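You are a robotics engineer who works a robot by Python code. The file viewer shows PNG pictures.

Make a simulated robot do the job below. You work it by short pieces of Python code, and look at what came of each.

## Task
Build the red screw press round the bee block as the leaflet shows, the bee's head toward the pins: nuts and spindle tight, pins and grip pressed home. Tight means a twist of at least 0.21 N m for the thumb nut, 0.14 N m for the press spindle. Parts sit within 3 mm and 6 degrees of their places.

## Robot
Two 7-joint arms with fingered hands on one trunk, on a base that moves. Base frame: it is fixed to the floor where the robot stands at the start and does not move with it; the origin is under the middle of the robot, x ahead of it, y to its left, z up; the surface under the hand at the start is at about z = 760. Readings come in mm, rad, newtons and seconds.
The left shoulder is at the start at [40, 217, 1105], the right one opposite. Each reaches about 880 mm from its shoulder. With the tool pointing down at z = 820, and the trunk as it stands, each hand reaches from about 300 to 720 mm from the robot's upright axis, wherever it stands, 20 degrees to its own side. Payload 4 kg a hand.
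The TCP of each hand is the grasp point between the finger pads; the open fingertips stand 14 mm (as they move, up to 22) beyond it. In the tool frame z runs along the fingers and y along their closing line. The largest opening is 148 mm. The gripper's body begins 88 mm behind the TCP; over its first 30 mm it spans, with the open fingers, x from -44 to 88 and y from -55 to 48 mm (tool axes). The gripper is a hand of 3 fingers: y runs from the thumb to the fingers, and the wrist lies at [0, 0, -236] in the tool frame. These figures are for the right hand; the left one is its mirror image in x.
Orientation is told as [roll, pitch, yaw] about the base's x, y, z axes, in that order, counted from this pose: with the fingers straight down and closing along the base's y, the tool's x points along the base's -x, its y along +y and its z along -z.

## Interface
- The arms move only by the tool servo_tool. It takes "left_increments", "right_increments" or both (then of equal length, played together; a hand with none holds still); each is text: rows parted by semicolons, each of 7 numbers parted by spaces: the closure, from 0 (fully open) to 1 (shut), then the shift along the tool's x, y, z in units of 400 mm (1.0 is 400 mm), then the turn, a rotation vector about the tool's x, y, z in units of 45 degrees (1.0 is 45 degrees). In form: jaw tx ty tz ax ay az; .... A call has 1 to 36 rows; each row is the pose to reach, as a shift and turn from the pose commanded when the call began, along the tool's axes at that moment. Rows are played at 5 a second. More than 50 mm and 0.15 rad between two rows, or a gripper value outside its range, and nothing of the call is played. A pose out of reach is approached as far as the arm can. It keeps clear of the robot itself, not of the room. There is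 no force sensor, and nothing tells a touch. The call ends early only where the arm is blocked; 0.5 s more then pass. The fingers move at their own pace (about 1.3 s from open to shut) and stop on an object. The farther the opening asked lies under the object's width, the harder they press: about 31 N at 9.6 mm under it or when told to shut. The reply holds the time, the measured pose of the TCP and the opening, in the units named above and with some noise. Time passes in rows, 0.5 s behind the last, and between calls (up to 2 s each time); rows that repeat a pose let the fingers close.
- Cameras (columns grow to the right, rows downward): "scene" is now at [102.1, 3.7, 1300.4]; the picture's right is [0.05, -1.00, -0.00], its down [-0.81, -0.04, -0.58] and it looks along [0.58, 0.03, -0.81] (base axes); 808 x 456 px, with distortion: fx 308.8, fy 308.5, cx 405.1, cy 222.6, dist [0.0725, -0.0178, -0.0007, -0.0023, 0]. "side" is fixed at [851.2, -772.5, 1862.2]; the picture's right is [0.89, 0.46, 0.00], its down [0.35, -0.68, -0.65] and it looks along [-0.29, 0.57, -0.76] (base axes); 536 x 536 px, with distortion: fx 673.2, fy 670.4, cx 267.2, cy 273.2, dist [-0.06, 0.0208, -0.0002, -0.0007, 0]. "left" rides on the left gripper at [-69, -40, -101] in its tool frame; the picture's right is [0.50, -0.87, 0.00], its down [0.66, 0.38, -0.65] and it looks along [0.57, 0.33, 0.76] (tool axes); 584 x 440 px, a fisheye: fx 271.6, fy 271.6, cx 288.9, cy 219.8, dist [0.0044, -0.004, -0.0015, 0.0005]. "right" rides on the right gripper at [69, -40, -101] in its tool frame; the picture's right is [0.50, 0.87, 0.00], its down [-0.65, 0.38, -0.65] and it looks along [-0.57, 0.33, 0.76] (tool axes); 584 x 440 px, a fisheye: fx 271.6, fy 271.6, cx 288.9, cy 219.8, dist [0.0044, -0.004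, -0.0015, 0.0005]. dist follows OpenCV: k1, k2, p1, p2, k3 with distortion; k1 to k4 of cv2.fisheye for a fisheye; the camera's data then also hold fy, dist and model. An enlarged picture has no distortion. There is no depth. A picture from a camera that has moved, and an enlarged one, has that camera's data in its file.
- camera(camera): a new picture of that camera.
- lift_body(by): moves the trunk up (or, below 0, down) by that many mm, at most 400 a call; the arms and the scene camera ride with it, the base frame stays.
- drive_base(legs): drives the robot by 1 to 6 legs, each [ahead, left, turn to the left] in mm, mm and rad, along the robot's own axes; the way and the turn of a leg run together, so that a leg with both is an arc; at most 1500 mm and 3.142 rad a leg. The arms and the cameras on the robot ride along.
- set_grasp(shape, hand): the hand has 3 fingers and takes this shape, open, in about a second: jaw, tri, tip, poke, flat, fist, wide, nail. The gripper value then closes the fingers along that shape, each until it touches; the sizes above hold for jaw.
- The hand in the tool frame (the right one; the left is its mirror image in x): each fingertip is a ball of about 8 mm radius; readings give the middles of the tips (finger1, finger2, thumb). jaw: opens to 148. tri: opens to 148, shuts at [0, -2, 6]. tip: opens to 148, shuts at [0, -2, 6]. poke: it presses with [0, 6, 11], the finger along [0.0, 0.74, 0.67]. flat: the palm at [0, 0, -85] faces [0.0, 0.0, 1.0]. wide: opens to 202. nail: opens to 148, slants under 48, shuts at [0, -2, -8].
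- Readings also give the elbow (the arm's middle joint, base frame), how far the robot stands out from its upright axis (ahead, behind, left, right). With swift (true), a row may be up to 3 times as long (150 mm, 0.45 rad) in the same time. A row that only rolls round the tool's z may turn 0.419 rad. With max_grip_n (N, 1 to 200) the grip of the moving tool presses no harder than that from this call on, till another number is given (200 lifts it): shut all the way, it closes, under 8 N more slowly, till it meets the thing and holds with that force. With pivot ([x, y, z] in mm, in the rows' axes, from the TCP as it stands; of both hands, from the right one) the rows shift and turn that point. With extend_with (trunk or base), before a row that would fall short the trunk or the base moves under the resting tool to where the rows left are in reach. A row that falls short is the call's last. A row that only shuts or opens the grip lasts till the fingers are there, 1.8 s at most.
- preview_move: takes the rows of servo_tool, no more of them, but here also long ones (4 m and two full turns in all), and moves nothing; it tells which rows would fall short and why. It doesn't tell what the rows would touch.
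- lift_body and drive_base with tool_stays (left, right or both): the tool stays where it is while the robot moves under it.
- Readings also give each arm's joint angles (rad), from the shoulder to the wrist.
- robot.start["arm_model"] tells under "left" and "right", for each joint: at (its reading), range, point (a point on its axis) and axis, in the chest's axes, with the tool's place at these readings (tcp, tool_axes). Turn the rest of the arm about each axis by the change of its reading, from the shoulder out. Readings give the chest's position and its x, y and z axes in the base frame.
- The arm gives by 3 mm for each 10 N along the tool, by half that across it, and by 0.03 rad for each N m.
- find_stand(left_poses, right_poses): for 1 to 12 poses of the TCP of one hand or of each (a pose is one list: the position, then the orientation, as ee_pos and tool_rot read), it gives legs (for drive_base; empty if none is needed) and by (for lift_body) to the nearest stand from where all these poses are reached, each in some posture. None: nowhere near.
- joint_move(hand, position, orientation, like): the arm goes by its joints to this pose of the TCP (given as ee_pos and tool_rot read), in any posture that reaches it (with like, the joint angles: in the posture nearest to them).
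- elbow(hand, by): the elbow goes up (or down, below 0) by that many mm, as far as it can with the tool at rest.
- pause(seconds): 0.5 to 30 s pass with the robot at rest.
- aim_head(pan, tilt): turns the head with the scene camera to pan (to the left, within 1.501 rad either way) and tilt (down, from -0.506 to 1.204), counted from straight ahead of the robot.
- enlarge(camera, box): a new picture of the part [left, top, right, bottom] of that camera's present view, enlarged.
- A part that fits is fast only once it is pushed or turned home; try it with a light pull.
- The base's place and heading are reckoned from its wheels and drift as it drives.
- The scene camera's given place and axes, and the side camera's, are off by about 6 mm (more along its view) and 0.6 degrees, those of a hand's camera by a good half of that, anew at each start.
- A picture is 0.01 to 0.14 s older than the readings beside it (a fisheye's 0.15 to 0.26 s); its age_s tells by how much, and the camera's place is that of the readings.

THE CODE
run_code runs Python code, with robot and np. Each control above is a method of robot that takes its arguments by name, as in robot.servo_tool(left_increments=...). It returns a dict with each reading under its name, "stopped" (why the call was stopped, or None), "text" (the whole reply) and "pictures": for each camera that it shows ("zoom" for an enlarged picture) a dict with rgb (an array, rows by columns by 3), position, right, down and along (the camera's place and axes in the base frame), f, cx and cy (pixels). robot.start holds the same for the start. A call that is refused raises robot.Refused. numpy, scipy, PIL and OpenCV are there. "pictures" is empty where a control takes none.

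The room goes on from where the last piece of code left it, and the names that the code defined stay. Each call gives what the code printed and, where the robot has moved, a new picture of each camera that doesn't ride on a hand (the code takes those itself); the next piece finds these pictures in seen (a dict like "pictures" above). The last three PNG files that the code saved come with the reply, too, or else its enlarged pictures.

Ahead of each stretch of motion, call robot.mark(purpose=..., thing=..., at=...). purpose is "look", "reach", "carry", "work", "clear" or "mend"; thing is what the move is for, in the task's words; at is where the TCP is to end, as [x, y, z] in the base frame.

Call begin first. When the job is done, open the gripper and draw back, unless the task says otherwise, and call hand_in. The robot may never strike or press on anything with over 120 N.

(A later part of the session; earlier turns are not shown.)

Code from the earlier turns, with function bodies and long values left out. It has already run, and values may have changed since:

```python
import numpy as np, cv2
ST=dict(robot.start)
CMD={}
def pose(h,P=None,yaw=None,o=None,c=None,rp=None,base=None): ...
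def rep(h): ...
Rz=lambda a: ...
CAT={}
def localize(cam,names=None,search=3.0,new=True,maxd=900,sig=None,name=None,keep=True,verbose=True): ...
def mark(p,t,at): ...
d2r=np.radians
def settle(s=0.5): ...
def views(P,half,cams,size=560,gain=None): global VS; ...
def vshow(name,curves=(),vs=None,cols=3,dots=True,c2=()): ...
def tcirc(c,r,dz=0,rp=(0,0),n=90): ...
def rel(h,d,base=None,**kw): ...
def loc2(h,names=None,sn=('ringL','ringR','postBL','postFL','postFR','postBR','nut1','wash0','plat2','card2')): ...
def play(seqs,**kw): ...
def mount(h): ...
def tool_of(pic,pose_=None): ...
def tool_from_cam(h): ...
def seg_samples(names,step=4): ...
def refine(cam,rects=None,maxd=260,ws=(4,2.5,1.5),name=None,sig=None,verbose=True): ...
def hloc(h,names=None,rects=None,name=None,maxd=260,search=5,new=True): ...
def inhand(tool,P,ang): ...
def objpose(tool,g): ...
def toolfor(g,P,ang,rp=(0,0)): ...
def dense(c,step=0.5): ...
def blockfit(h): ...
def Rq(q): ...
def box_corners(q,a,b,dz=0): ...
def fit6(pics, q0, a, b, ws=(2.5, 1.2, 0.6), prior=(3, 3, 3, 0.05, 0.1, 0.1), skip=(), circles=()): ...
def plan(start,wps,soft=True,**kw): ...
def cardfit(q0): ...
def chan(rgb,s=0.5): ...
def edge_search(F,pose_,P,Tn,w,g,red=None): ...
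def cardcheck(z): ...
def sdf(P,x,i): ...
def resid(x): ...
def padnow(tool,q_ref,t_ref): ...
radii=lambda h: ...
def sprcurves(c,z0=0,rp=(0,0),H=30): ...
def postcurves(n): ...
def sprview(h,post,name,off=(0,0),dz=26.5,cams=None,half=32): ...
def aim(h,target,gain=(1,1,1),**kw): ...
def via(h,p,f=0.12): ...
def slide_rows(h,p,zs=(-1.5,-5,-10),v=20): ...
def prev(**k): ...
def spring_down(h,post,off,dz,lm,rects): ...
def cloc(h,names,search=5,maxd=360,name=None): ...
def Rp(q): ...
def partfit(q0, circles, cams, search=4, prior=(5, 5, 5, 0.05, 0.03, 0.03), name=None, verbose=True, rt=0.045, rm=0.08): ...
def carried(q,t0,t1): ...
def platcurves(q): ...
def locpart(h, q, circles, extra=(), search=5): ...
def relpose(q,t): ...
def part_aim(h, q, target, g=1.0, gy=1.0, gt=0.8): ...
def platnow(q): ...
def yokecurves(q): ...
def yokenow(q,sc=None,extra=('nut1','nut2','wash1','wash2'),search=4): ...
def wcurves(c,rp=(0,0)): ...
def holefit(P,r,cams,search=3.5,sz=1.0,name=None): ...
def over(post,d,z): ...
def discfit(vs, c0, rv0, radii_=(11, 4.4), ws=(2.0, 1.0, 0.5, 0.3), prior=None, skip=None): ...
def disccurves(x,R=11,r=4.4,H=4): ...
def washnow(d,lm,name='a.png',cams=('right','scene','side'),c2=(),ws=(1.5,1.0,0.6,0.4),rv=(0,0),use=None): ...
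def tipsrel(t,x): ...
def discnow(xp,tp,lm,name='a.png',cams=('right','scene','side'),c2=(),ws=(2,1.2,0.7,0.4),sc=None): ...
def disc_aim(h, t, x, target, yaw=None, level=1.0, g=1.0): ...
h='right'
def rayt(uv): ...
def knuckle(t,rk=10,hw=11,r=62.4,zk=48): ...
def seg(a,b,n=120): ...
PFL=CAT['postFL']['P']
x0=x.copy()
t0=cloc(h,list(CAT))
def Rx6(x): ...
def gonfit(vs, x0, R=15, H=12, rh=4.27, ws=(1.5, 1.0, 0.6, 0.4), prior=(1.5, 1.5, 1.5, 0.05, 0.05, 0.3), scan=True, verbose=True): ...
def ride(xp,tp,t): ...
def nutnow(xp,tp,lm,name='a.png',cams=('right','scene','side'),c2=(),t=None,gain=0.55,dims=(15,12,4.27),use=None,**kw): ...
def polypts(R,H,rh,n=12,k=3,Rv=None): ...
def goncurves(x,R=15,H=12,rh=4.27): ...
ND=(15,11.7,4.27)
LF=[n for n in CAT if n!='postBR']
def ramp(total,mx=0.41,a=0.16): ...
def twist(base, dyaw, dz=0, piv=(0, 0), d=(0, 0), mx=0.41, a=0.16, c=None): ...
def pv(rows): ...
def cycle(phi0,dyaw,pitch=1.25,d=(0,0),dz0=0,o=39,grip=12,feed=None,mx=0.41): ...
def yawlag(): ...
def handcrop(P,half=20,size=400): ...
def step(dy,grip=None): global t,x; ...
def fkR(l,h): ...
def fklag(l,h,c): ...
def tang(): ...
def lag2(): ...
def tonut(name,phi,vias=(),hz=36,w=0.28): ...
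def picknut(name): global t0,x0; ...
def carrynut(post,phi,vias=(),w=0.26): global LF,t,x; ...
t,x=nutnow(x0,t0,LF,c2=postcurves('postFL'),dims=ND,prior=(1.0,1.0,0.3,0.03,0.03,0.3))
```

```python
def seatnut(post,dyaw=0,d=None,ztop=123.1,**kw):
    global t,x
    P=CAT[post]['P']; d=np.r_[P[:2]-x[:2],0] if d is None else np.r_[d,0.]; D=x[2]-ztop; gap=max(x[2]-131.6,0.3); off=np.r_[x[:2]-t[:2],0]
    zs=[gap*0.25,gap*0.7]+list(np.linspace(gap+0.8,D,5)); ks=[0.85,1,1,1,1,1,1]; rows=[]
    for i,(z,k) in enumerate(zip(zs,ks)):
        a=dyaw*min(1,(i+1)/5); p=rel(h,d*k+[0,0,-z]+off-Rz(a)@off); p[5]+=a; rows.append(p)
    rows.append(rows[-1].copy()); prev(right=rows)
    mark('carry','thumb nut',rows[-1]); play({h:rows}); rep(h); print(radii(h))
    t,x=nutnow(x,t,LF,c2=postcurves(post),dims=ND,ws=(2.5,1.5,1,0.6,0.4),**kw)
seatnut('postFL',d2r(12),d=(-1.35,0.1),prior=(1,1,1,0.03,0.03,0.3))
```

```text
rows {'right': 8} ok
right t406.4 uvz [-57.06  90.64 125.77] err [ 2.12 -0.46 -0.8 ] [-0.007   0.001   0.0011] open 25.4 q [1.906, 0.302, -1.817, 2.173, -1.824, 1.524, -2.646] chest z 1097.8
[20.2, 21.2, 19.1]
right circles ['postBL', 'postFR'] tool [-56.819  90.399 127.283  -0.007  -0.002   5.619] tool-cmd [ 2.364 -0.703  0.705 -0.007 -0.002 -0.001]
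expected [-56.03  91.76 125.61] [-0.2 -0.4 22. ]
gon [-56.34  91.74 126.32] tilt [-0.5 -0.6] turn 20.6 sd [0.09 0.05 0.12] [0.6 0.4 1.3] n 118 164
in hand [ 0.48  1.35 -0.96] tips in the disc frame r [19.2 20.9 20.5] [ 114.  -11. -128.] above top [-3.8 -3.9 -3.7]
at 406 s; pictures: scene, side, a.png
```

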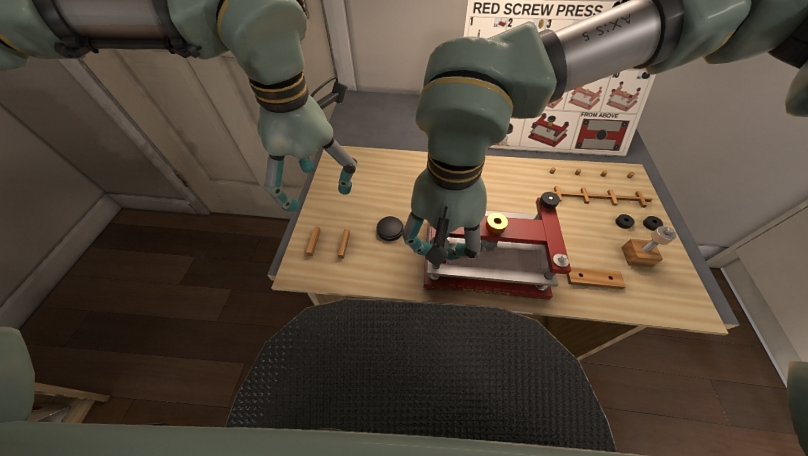

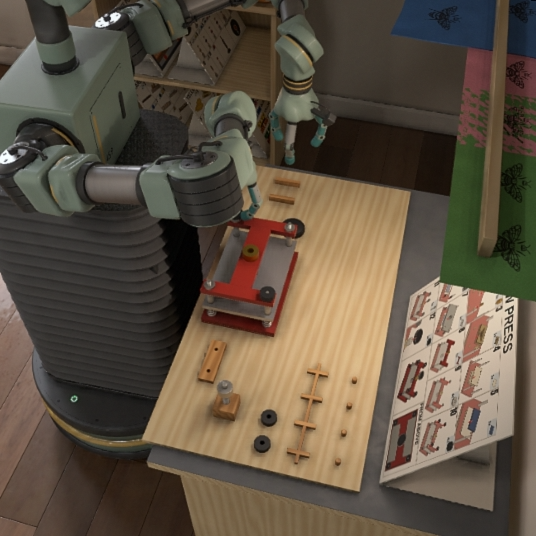

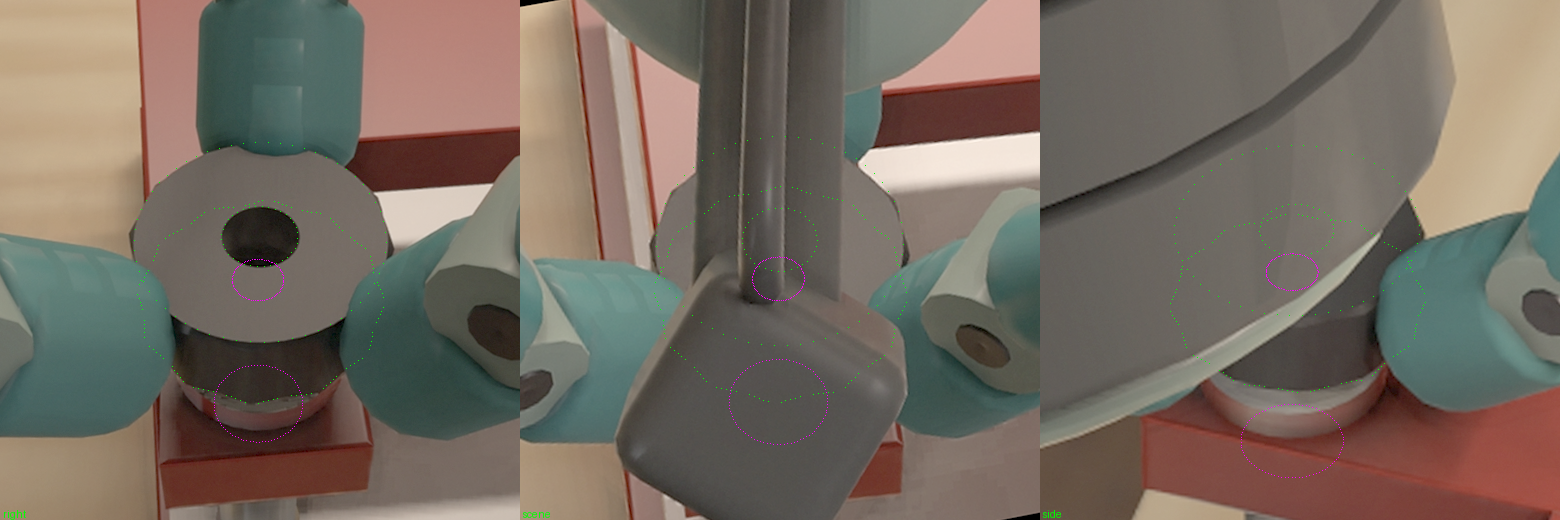

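```python
p1=rel(h,[-0.4,0.15,-1.8]); p2=rel(h,[-0.6,0.2,-3.2])
rows=[p1,p2]+twist(p2,-5.55,-1.4,x[:2]-t[:2]); prev(right=rows)
mark('work','thumb nut',rows[-1]); play({h:rows}); rep(h); print(radii(h),lag2(),tang())
def onpost(post,z,**kw):
    global t,x
    t,x=nutnow(np.r_[CAT[post]['P'][:2],z,0,0,0],None,LF,c2=postcurves(post),dims=ND,ws=(1.5,1,0.6,0.4),prior=(0.15,0.15,2,0.01,0.01,0.3),**kw)
onpost('postFL',122.9)
```

```text
rows {'right': 18} ok
right t410.5 uvz [-56.23  91.57 122.67] err [2.53 0.25 0.7 ] [ 0.      0.003  -0.0021] open 26.3 q [1.424, 0.297, -1.286, 2.176, -2.424, 2.346, 2.538] chest z 1097.2
[20.5, 20.3, 19.1] (-0.0024, -0.0021) [1.2 0.5 0.5]
right circles ['postBL', 'hold2', 'brass'] tool [-57.614  93.834 126.932  -0.005   0.027   0.052] tool-cmd [ 1.145  2.507  4.954 -0.005  0.027 -0.018]
expected [-57.01  92.   122.9 ] [0. 0. 0.]
gon [-57.03  91.89 122.97] tilt [ 0.  -0.4] turn 21.4 sd [0.07 0.06 0.1 ] [0.5 0.4 1.7] n 91 134
in hand [ 0.58 -1.94 -3.96] tips in the disc frame r [22.1 20.8 17.2] [146.  37. -91.] above top [-0.1 -1.3 -0.7]
at 410 s; pictures: scene, side, a.png
```

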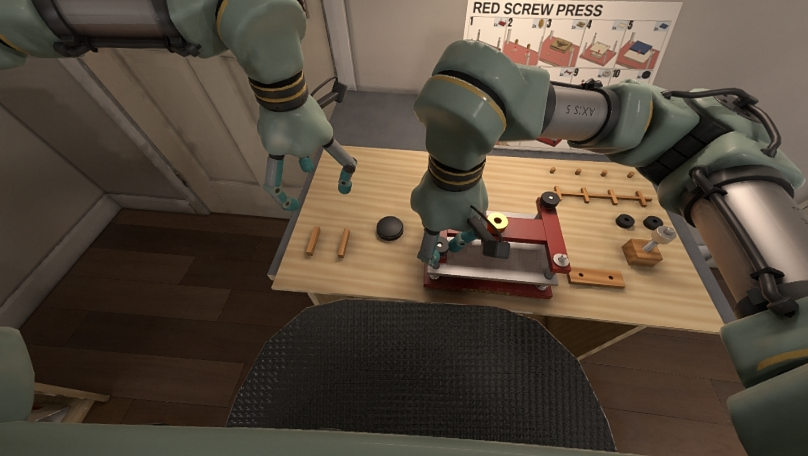

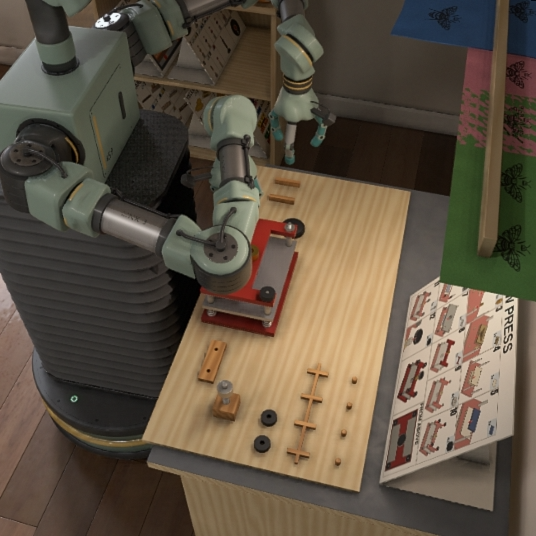

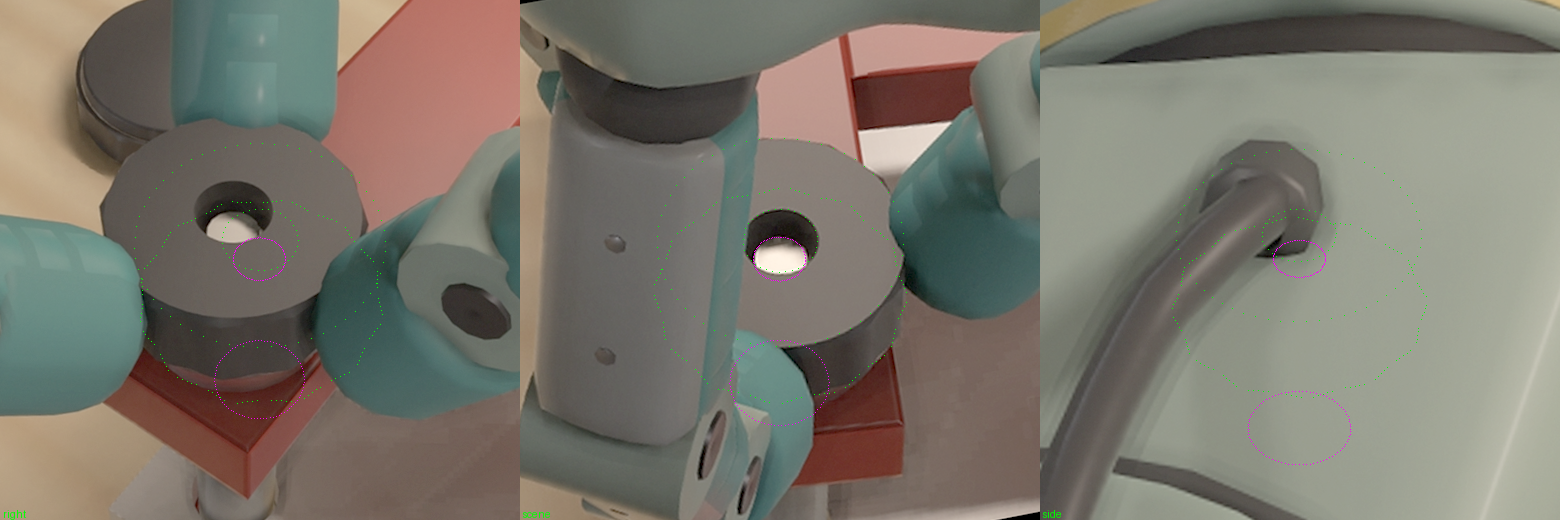

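```python
def onpost(post,z,lm=None,cams=('right','scene','side'),**kw):
    # the nut's height from the head and side cameras, the hand's place from the nut's hole and near marks
    global t,x
    P=CAT[post]['P']; localize('scene',LF,verbose=False)
    vs=views([P[0],P[1],z-4],30,['scene','side'],size=520,gain=0.55)
    y=gonfit(vs,np.r_[P[:2],z,0,0,0],*ND,ws=(1.2,0.8,0.5,0.4),prior=(0.05,0.05,0.7,0.005,0.005,0.3))
    CAT['_hole']=dict(P=np.r_[P[:2],y[2]],r=4.27,pol=1); CAT['_top']=dict(P=np.r_[P[:2],y[2]],r=14.1,pol=0)
    try: t=cloc(h,['_hole']+[n for n in LF if np.linalg.norm(CAT[n]['P']-P)<190],search=4)
    finally: CAT.pop('_hole'); CAT.pop('_top')
    x=y; views([P[0],P[1],z-4],30,list(cams),size=520,gain=0.55); vshow('a.png',goncurves(x,*ND),c2=postcurves(post)); tipsrel(t,x[:5])
onpost('postFL',122.9)
```

```text
gon [-57.03  91.98 122.95] tilt [ 0.  -0.1] turn 1.1 sd [0.04 0.04 0.11] [0.3 0.3 1.8] n 72 109
right circles ['_hole', 'postBL', 'brass'] tool [-56.617  90.979 122.808   0.002  -0.003   0.079] tool-cmd [ 2.141 -0.348  0.83   0.002 -0.003  0.009]
in hand [-0.41  1.    0.15] tips in the disc frame r [19.7 20.1 20.1] [153.  30. -86.] above top [-4.8 -4.7 -5. ]
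at 410 s; pictures: a.png
```

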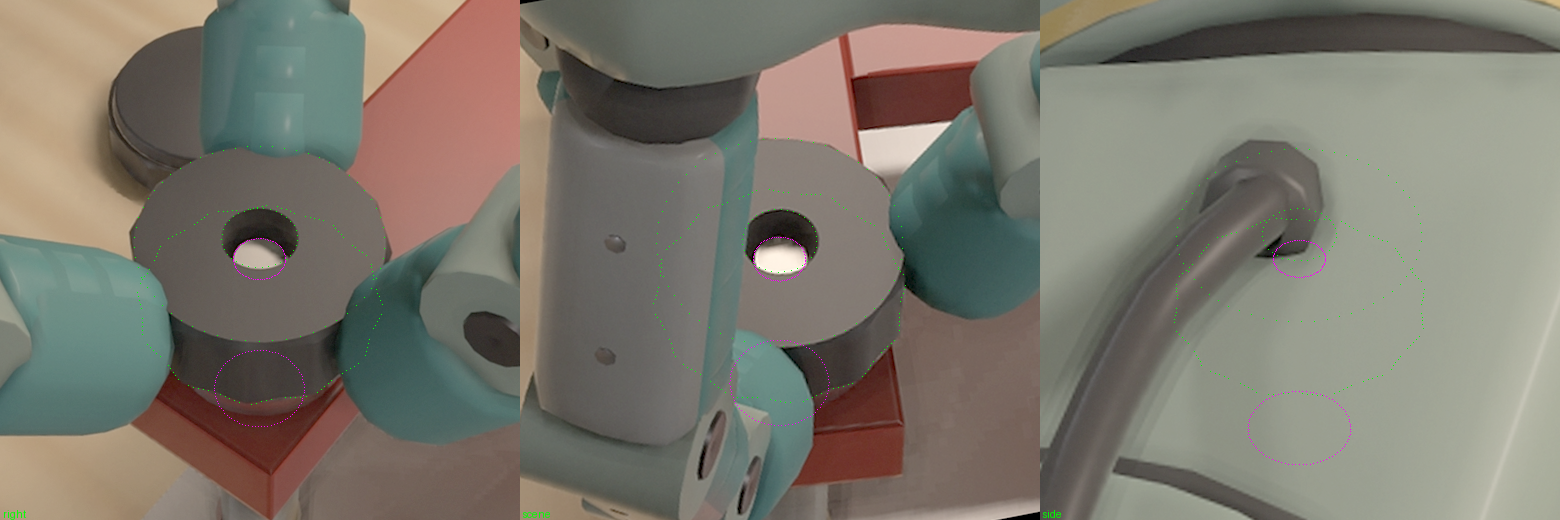

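```python
def cycle(phi0,dyaw,pitch=1.25,d=(0,0),dz0=0,o=39,grip=12,feed=None,slow=0):
    po=pose(h,o=o); back=twist(po,phi0-po[5],dz0,d=d,a=0.21); pc=pose(h,c=1,base=back[-1])
    fd=pitch*dyaw/2/np.pi if feed is None else feed
    rows=[po]+back+[pc]+twist(pc,dyaw,fd,a=0.18)
    play({h:rows},max_grip_n=grip); rep(h); print(radii(h),'lag',lag2(),'aside',tang())
mark('work','thumb nut',CMD[h]+[0,0,-2.3,0,0,0,0])
cycle(d2r(322),-5.5,d=(-0.3,0.7),dz0=1.0)
cycle(d2r(322),-5.5)
cycle(d2r(322),-5.5)
onpost('postFL',119.7)
```

```text
right t419.2 uvz [-56.37  91.4  121.27] err [ 2.69 -0.63 -0.61] [0.001  0.002  0.0019] open 24.2 q [1.443, 0.298, -1.307, 2.175, -2.391, 2.304, 2.513] chest z 1097.7
[20.0, 19.7, 19.6] lag (0.003, 0.0019) aside [-0.6 -0.4  0.2]
right t428.3 uvz [-56.87  92.34 119.97] err [ 2.19  0.31 -0.81] [-0.001   0.004  -0.0001] open 25.3 q [1.447, 0.298, -1.323, 2.175, -2.381, 2.283, 2.529] chest z 1097.6
[19.9, 20.4, 19.6] lag (0.002, -0.0001) aside [1.1 0.5 0.2]
right t436.7 uvz [-57.33  90.8  120.17] err [ 1.73 -1.22  0.48] [ 0.001   0.     -0.0011] open 25.1 q [1.457, 0.307, -1.34, 2.182, -2.36, 2.248, 2.555] chest z 1098.9
[19.6, 21.3, 18.5] lag (-0.0017, -0.0011) aside [ 0.3  0.7 -0.2]
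gon [-57.01  91.97 119.6 ] tilt [-0.  -0.1] turn 22.1 sd [0.05 0.04 0.11] [0.3 0.3 2. ] n 57 80
right circles ['_hole', 'postBL', 'brass'] tool [-56.761  91.578 119.649   0.003  -0.001   0.126] tool-cmd [ 2.298 -0.449 -0.046  0.003 -0.001  0.006]
in hand [-0.25  0.39 -0.05] tips in the disc frame r [19.2 21.3 18.9] [157.  34. -82.] above top [-5.1 -5.3 -5.4]
at 437 s; pictures: scene, side, a.png
```

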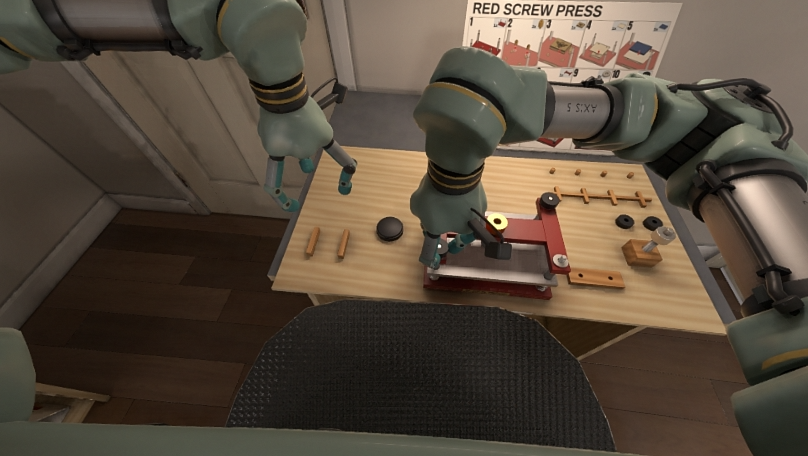

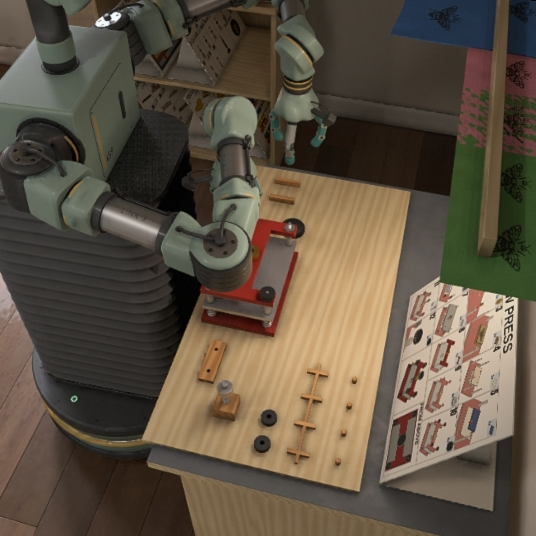

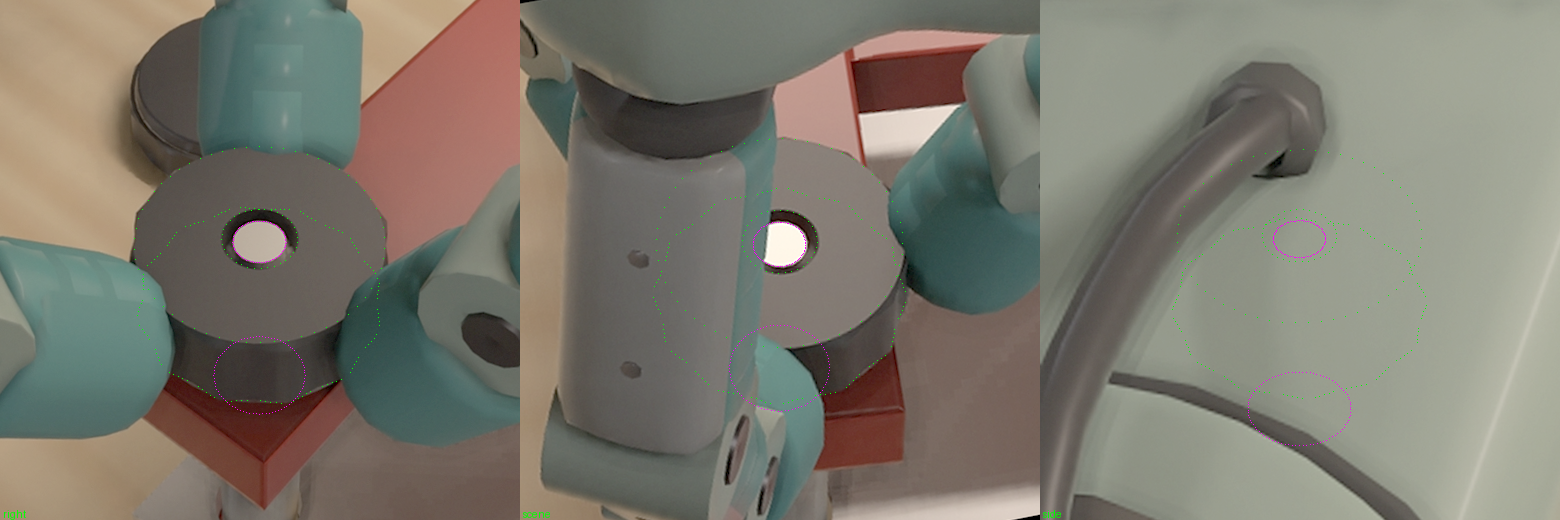

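```python
def lastcycle(phi0,dyaw,d=(0,0),dz0=0,o=39,grip=24,feed=-0.9,tail=1.1):
    po=pose(h,o=o); back=twist(po,phi0-po[5],dz0,d=d,a=0.21); pc=pose(h,c=1,base=back[-1])
    st=[0.18,0.34]; rest=abs(dyaw)-tail-sum(st); n=int(np.ceil(rest/0.41)); st+=[rest/n]*n+list(np.array([0.3,0.24,0.2,0.16,0.12,0.08])*tail/1.1)
    rows=[]
    for s in np.cumsum(st)/np.sum(st): p=pc.copy(); p[5]+=dyaw*s; p[2]+=feed*s; rows.append(p)
    rows=[po]+back+[pc]+rows
    play({h:rows},max_grip_n=grip); rep(h); print(radii(h),'lag',lag2(),'aside',tang())
mark('work','thumb nut',CMD[h]+[0,0,-0.3,0,0,0,0])
lastcycle(d2r(320),-5.25,dz0=0.6)
onpost('postFL',118.7)
```

```text
right t446.1 uvz [-56.4   91.72 118.37] err [ 2.66 -0.31 -1.02] [ 0.     -0.002   0.0099] open 26.1 q [1.484, 0.312, -1.372, 2.183, -2.321, 2.194, 2.363] chest z 1099.5
[18.9, 20.2, 18.5] lag (0.0094, 0.0099) aside [-5.6 -6.2 -0.2]
gon [-57.02  91.99 118.62] tilt [0. 0.] turn 25.7 sd [0.05 0.04 0.13] [0.3 0.3 1.6] n 36 57
right circles ['_hole', 'brass'] tool [-56.553  92.075 117.889  -0.     -0.003   0.345] tool-cmd [ 2.506  0.048 -1.506 -0.    -0.003  0.01 ]
in hand [-0.46 -0.08  0.74] tips in the disc frame r [18.4 20.5 18.6] [-173.   66.  -68.] above top [-4.6 -6.  -6.1]
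at 446 s; pictures: scene, side, a.png
```

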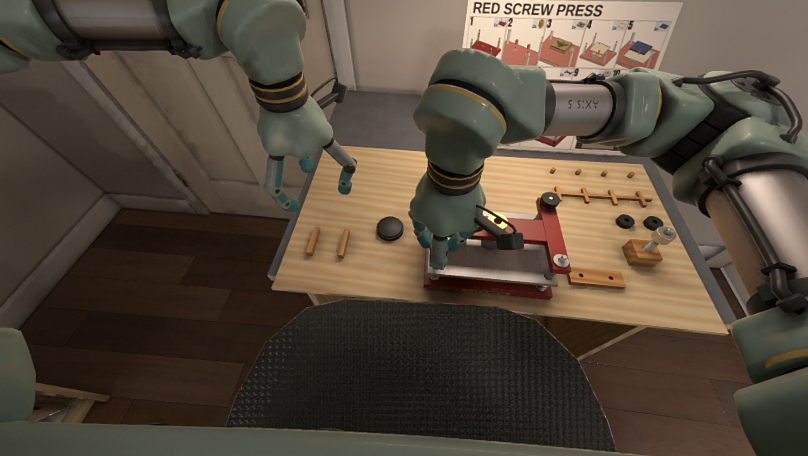

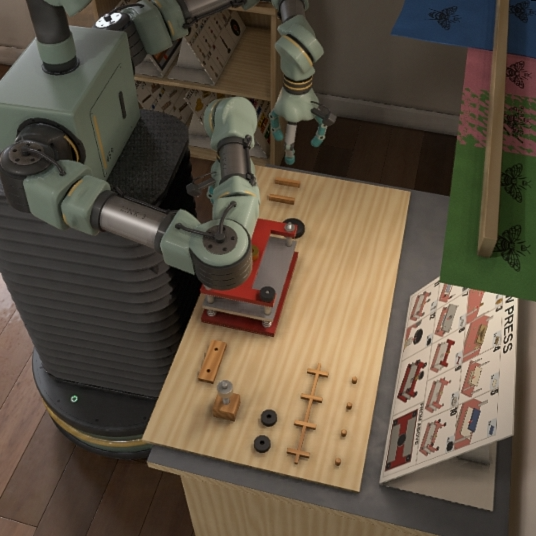

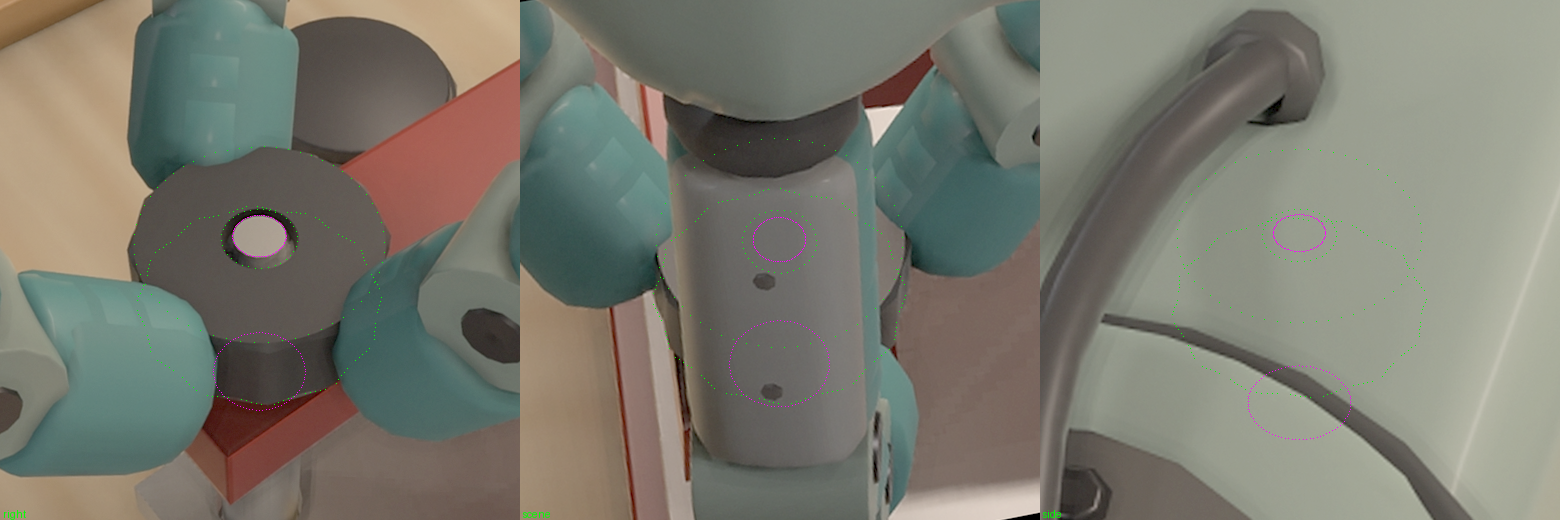

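```python
tonut('nut3',120,vias=[(50,-130,150)],w=0.2)
localize('scene',list(CAT)); t=cloc(h,[n for n in CAT if n!='postFL'])
N=CAT['nut3']['P']; views(N,50,['right','scene','side'],size=520,gain=0.7); vshow('a.png',[tcirc(N,15),tcirc(N,4.27)])
vs=views(PFL-[0,0,6],25,['scene','side'],size=500,gain=0.55); y=gonfit(vs,np.r_[PFL[:2],118.7,0,0,0],*ND,ws=(1,0.6,0.4)); vshow('b.png',goncurves(y,*ND))
```

```text
rows {'right': 18} ok
right t451.7 uvz [ 114.23 -282.15   35.87] err [ 4.24 -0.23 -0.13] [ 0.     -0.002   0.0005] open 47.3 q [1.593, 1.049, -1.782, 1.566, -2.053, 1.644, -0.459] chest z 1099.1
loc scene 8 shift [-0.18 -0.33 -0.02] [ 0.0001 -0.0001  0.0003] res 0.07 
right circles ['nut3', 'nut4', 'hold1'] tool [ 116.578 -279.28    42.167    0.031    0.044    2.122] tool-cmd [6.586 2.646 6.167 0.031 0.044 0.027]
gon [-56.94  92.03 118.9 ] tilt [ 0.4 -0.4] turn 25.0 sd [0.04 0.04 0.06] [0.3 0.4 1. ] n 201 248
at 452 s; pictures: scene, side, a.png, b.png
```

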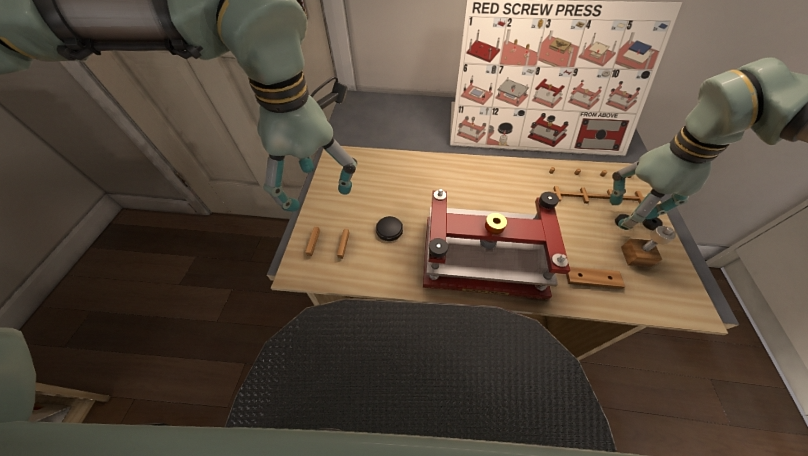

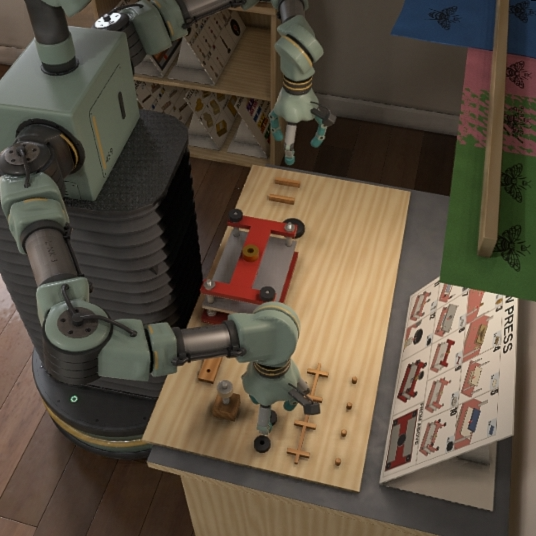

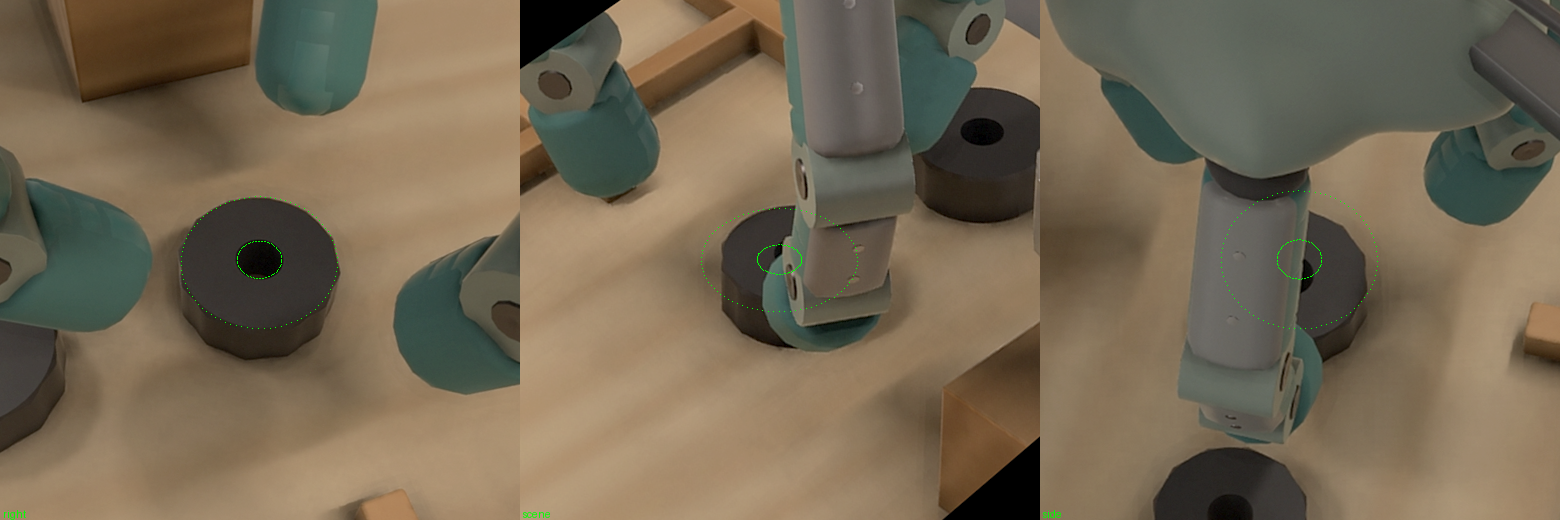

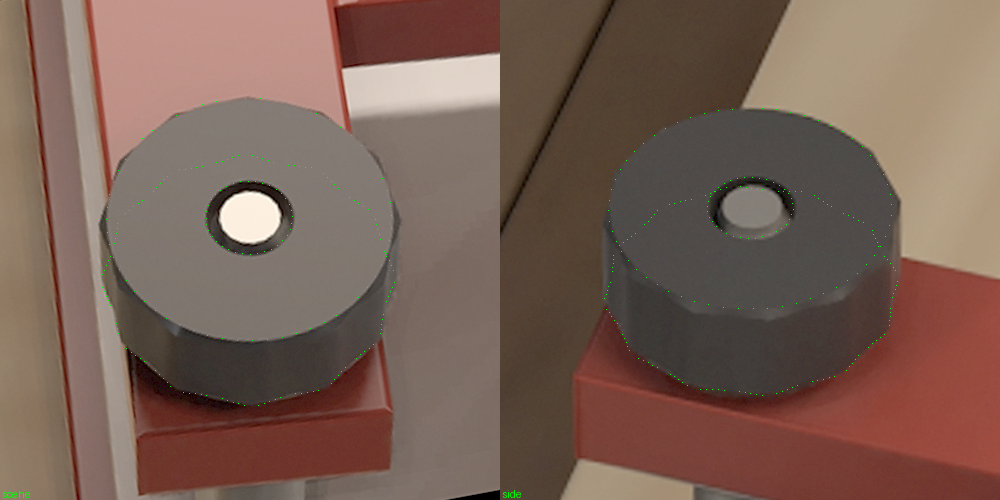

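```python
N3o=CAT.pop('nut3')['P']
localize('scene',list(CAT)); t=hloc(h,[n for n in CAT if n!='postFL'])
X=holefit(N3o+[-2,-3,0],4.27,['right'],search=4,sz=0.05)
vs=views(X-[0,0,4],30,['right','scene','side'],size=520,gain=0.55); y=gonfit(vs,np.r_[X,0,0,0],*ND,prior=(2,2,0.1,0.01,0.01,0.3)); vshow('a.png',goncurves(y,*ND))
CAT['nut3']=dict(P=np.r_[y[:2],12.02],r=4.27,pol=1); print(CAT['nut3']['P']-N3o)
print(holefit(CAT['nut4']['P'],4.27,['right','scene','side'],sz=0.1)-CAT['nut4']['P'])
```

```text
loc scene 8 shift [-0.19 -0.33 -0.02] [ 0.0001 -0.0001  0.0003] res 0.07 
edges right 22 of 48 circles 2 shift [-0.35 -1.56 -1.35] [-0.0019 -0.0011  0.001 ] sd [0.3  0.35 0.59] {'sholder1': -0.1, 'sholder3': -0.03}
right tool [ 111.4   -282.629   34.735    0.001   -0.003    2.097] tool-cmd [ 1.408 -0.704 -1.265  0.001 -0.003  0.002]
hole [ 109.12 -285.65   12.01] {'right': 0.0}
gon [ 109.2  -285.6    12.03] tilt [0.1 0.3] turn 1.8 sd [0.04 0.04 0.05] [0.3 0.3 0.8] n 203 254
[-0.7952 -3.6733  0.0059]
hole [ 109.97 -337.88   12.03] {'right': 0.04, 'scene': 0.02, 'side': 0.05}
[-0.0077  0.0334  0.0135]
at 452 s; pictures: a.png
```

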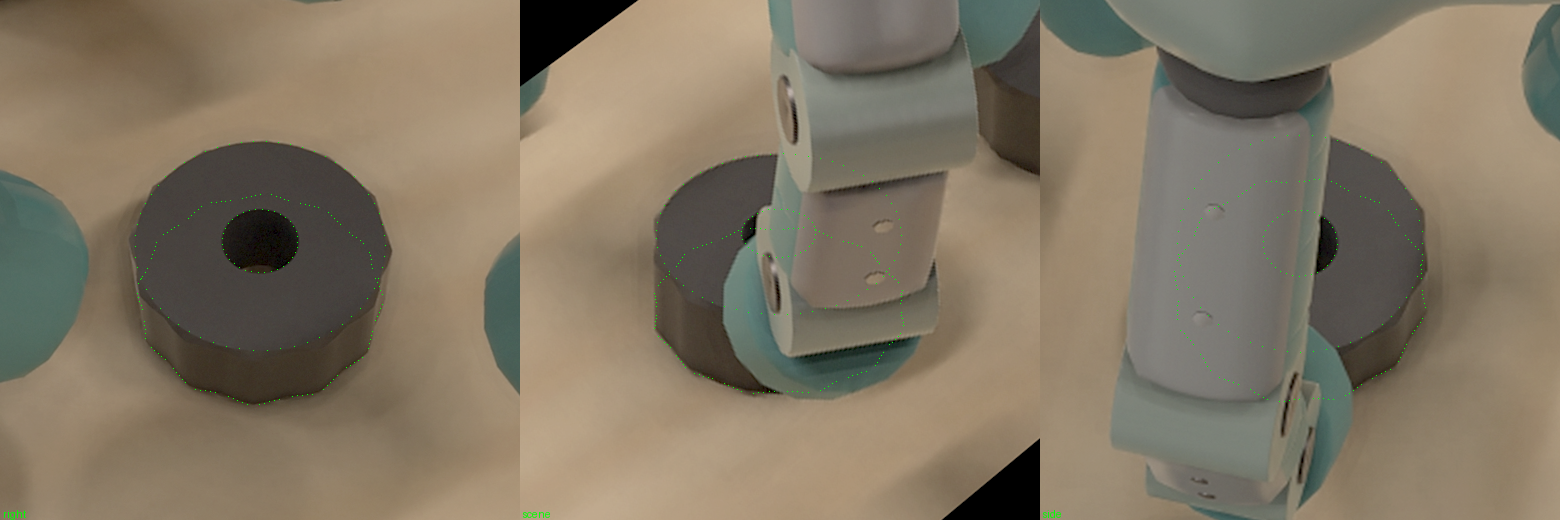

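```python
N=CAT['nut3']['P'].copy(); p=aim(h,[N[0],N[1],14.0],yaw=d2r(86),o=42); pv_=p.copy(); pv_[2]+=13; pv_[5]=d2r(91); pc=pose(h,c=1,base=p)
rows=plan(CMD[h],[pv_,p],v=10,acc=0.4,rnd=3)+[pc]; prev(right=rows)
mark('reach','thumb nut',p); play({h:rows},max_grip_n=12); rep(h); print(radii(h))
assert 22<ST[h+'_grip_width']<32
t0=cloc(h,[n for n in CAT if n!='nut3']); CAT.pop('nut3')
t0,x0=nutnow(np.r_[N,0,0,0],None,list(CAT),dims=ND,t=t0,prior=(1.5,1.5,0.5,0.02,0.02,0.3))
```

```text
rows {'right': 10} ok
right t454.7 uvz [ 109.72 -285.2    13.67] err [ 1.93 -0.31 -1.59] [ 0.007  -0.001   0.0029] open 25.0 q [1.497, 1.054, -1.709, 1.557, -2.096, 1.639, 0.129] chest z 1099.1
[20.3, 20.6, 20.3]
right circles ['nut4', 'hold1', 'hold2'] tool [ 108.52  -284.436   14.047    0.004   -0.001    1.506] tool-cmd [ 0.731  0.46  -1.218  0.004 -0.001  0.005]
expected [ 109.2  -285.6    12.02] [0. 0. 0.]
gon [ 109.45 -284.8    12.57] tilt [0.  0.2] turn 6.5 sd [0.04 0.04 0.05] [0.3 0.3 1.2] n 211 268
in hand [ 0.93 -0.36 -1.48] tips in the disc frame r [20.6 21.4 19.4] [-127.  116.   -0.] above top [-5.3 -5.  -4.9]
at 455 s; pictures: scene, side, a.png
```

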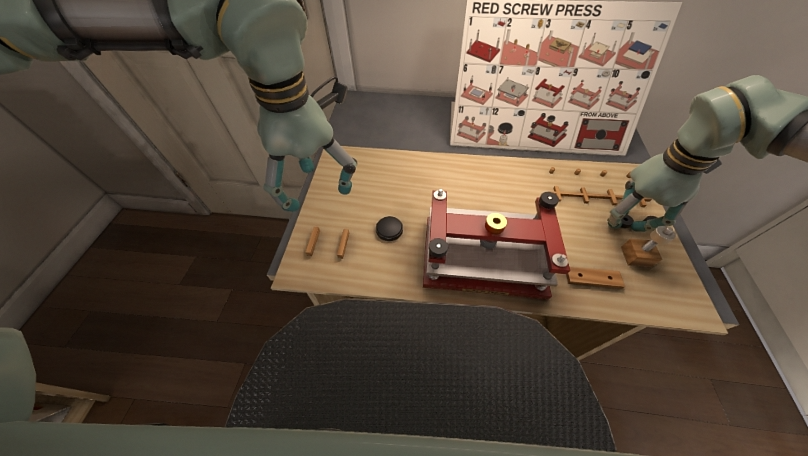

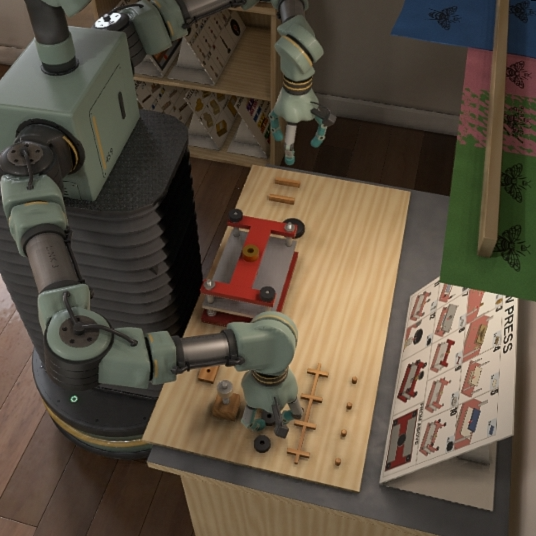

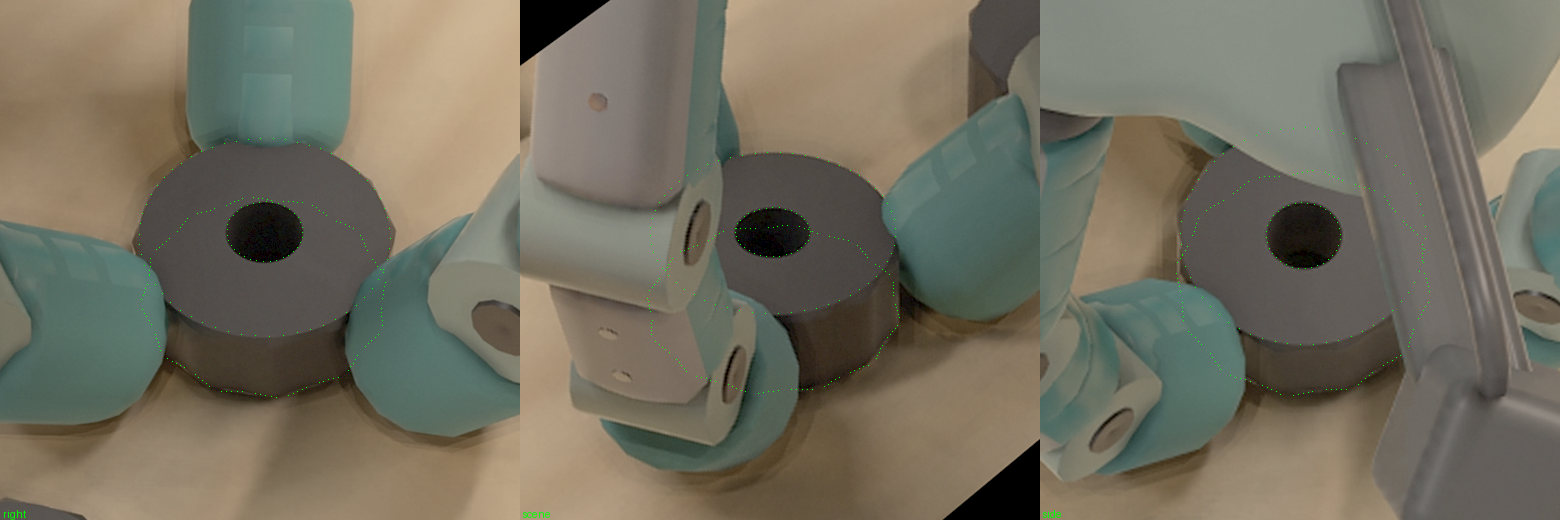

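```python
def carrynut(post,phi,vias=(),w=0.26):
    global t,x,LF
    P=CAT[post]['P']; pA=disc_aim(h,t0,x0[:5],[P[0],P[1],137],yaw=d2r(phi),level=0.0)
    s0=CMD[h].copy(); pts=[s0[:3],s0[:3]+[0,0,45],np.r_[s0[:2]+[-2,10],150]]+[np.array(v,float) for v in vias]+[np.r_[pA[:2],149],pA[:3]]
    s=np.r_[0,np.cumsum(np.linalg.norm(np.diff(pts,axis=0),axis=1))]; k=np.clip((s-s[1])/(s[-2]-s[1]),0,1); wps=[]
    for p_,k_ in zip(pts[1:],k[1:]): q=s0+(pA-s0)*k_; q[:3]=p_; wps.append(q)
    rows=plan(s0,wps,v=40,w=w,acc=0.3,rnd=25); prev(right=rows)
    mark('carry','thumb nut',pA); play({h:rows},swift=True); settle(0.5); rep(h); print(radii(h))
    LF=[n for n in CAT if n!=post]
    t,x=nutnow(x0,t0,LF,c2=postcurves(post),dims=ND,prior=(1.0,1.0,0.4,0.03,0.03,0.3))
for n in ('postBR','postFL'):
    CAT['on'+n[4:]]=dict(P=np.r_[CAT[n]['P'][:2],118.68],r=4.27,pol=1)
print(CAT['postBR'])
localize('scene',['onBR','onFL','postBR','postFL','postBL','postFR','brass'],name='b.png',keep=False)
CAT.pop('onBR'); CAT.pop('onFL')
carrynut('postBL',298)
```

```text
{'P': array([ 56.9797, -91.9934, 118.991 ]), 'r': 3.0, 'pol': 0}
loc scene 7 shift [-0.19 -0.45  0.06] [0.0003 0.     0.0003] res 0.10 ['onBR', 'onFL', 'postBR', 'postFL', 'postBL', 'postFR', 'brass']
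rows {'right': 20} ok
right t460.2 uvz [ 59.83  90.68 139.27] err [ 2.56 -1.02 -0.42] [-0.004  0.001  0.003] open 25.6 q [1.861, 0.311, -1.81, 1.751, -1.819, 1.651, -2.7] chest z 1098.1
[19.6, 19.3, 19.3]
right circles ['postBR', 'postFL', 'postFR', 'brass'] tool [ 60.112  90.391 139.632  -0.003   0.002   5.204] tool-cmd [ 2.849 -1.312 -0.062 -0.003  0.002  0.003]
expected [ 59.12  90.2  138.16] [0.  0.3 8.4]
gon [ 58.96  90.48 138.66] tilt [-0.4 -0.4] turn 1.6 sd [0.05 0.04 0.05] [0.4 0.3 1.2] n 220 264
in hand [-1.15  0.09 -0.97] tips in the disc frame r [19.6 20.3 18.4] [  87.  -28. -149.] above top [-4.8 -4.3 -4.6]
at 460 s; pictures: scene, side, b.png, a.png
```

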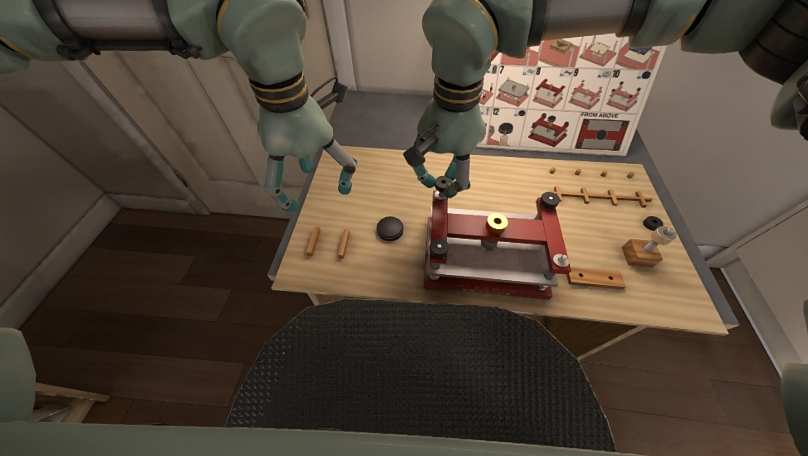

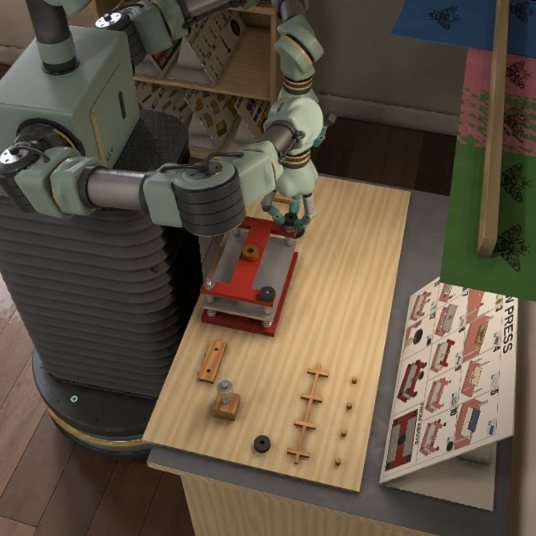

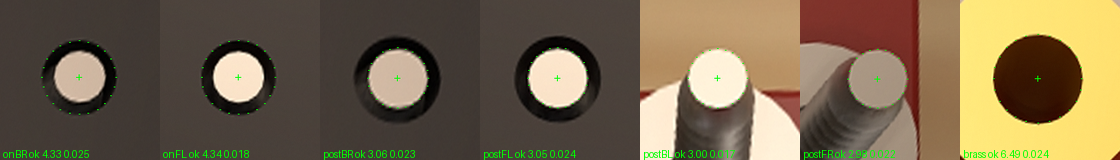

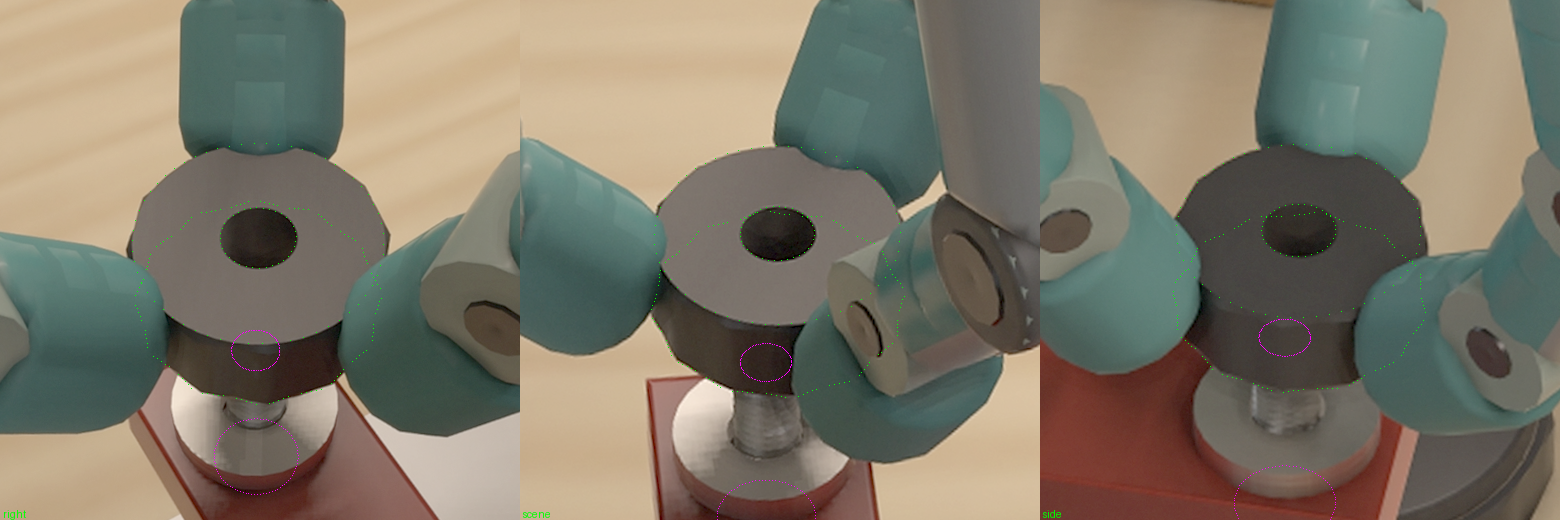

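```python
def nearnut(post,dyaw=0,z=132.8):
    global t,x
    P=CAT[post]['P']; p=disc_aim(h,t,x[:5],[P[0],P[1],z],yaw=CMD[h][5]+dyaw,level=0.0); print(p-CMD[h])
    rows=plan(CMD[h],[p],v=4,acc=0.5); mark('carry','thumb nut',p); play({h:rows}); rep(h)
    t,x=nutnow(x,t,LF,c2=postcurves(post),dims=ND,prior=(1.0,1.0,0.3,0.03,0.03,0.3))
nearnut('postBL',d2r(4))
```

```text
[-1.946   1.5794 -5.8606  0.      0.      0.0698  0.    ]
right t461.4 uvz [ 59.06  93.53 135.37] err [3.74 0.25 1.54] [-0.002  -0.002   0.0022] open 25.6 q [1.855, 0.304, -1.817, 1.761, -1.824, 1.639, -2.749] chest z 1098.1
right circles ['postBR', 'postFR', 'brass'] tool [ 57.998  91.864 134.608  -0.003  -0.001   5.268] tool-cmd [ 2.68  -1.419  0.775 -0.003 -0.001 -0.003]
expected [ 56.84  91.87 133.64] [-0.5 -0.5  5.2]
gon [ 56.9   92.42 133.25] tilt [ 0.1 -0.3] turn 0.0 sd [0.05 0.05 0.06] [0.4 0.4 1.2] n 168 235
in hand [-1.1   0.56 -1.36] tips in the disc frame r [19.  20.5 18.7] [  90.  -26. -144.] above top [-4.6 -3.7 -4.2]
at 461 s; pictures: scene, side, a.png
```

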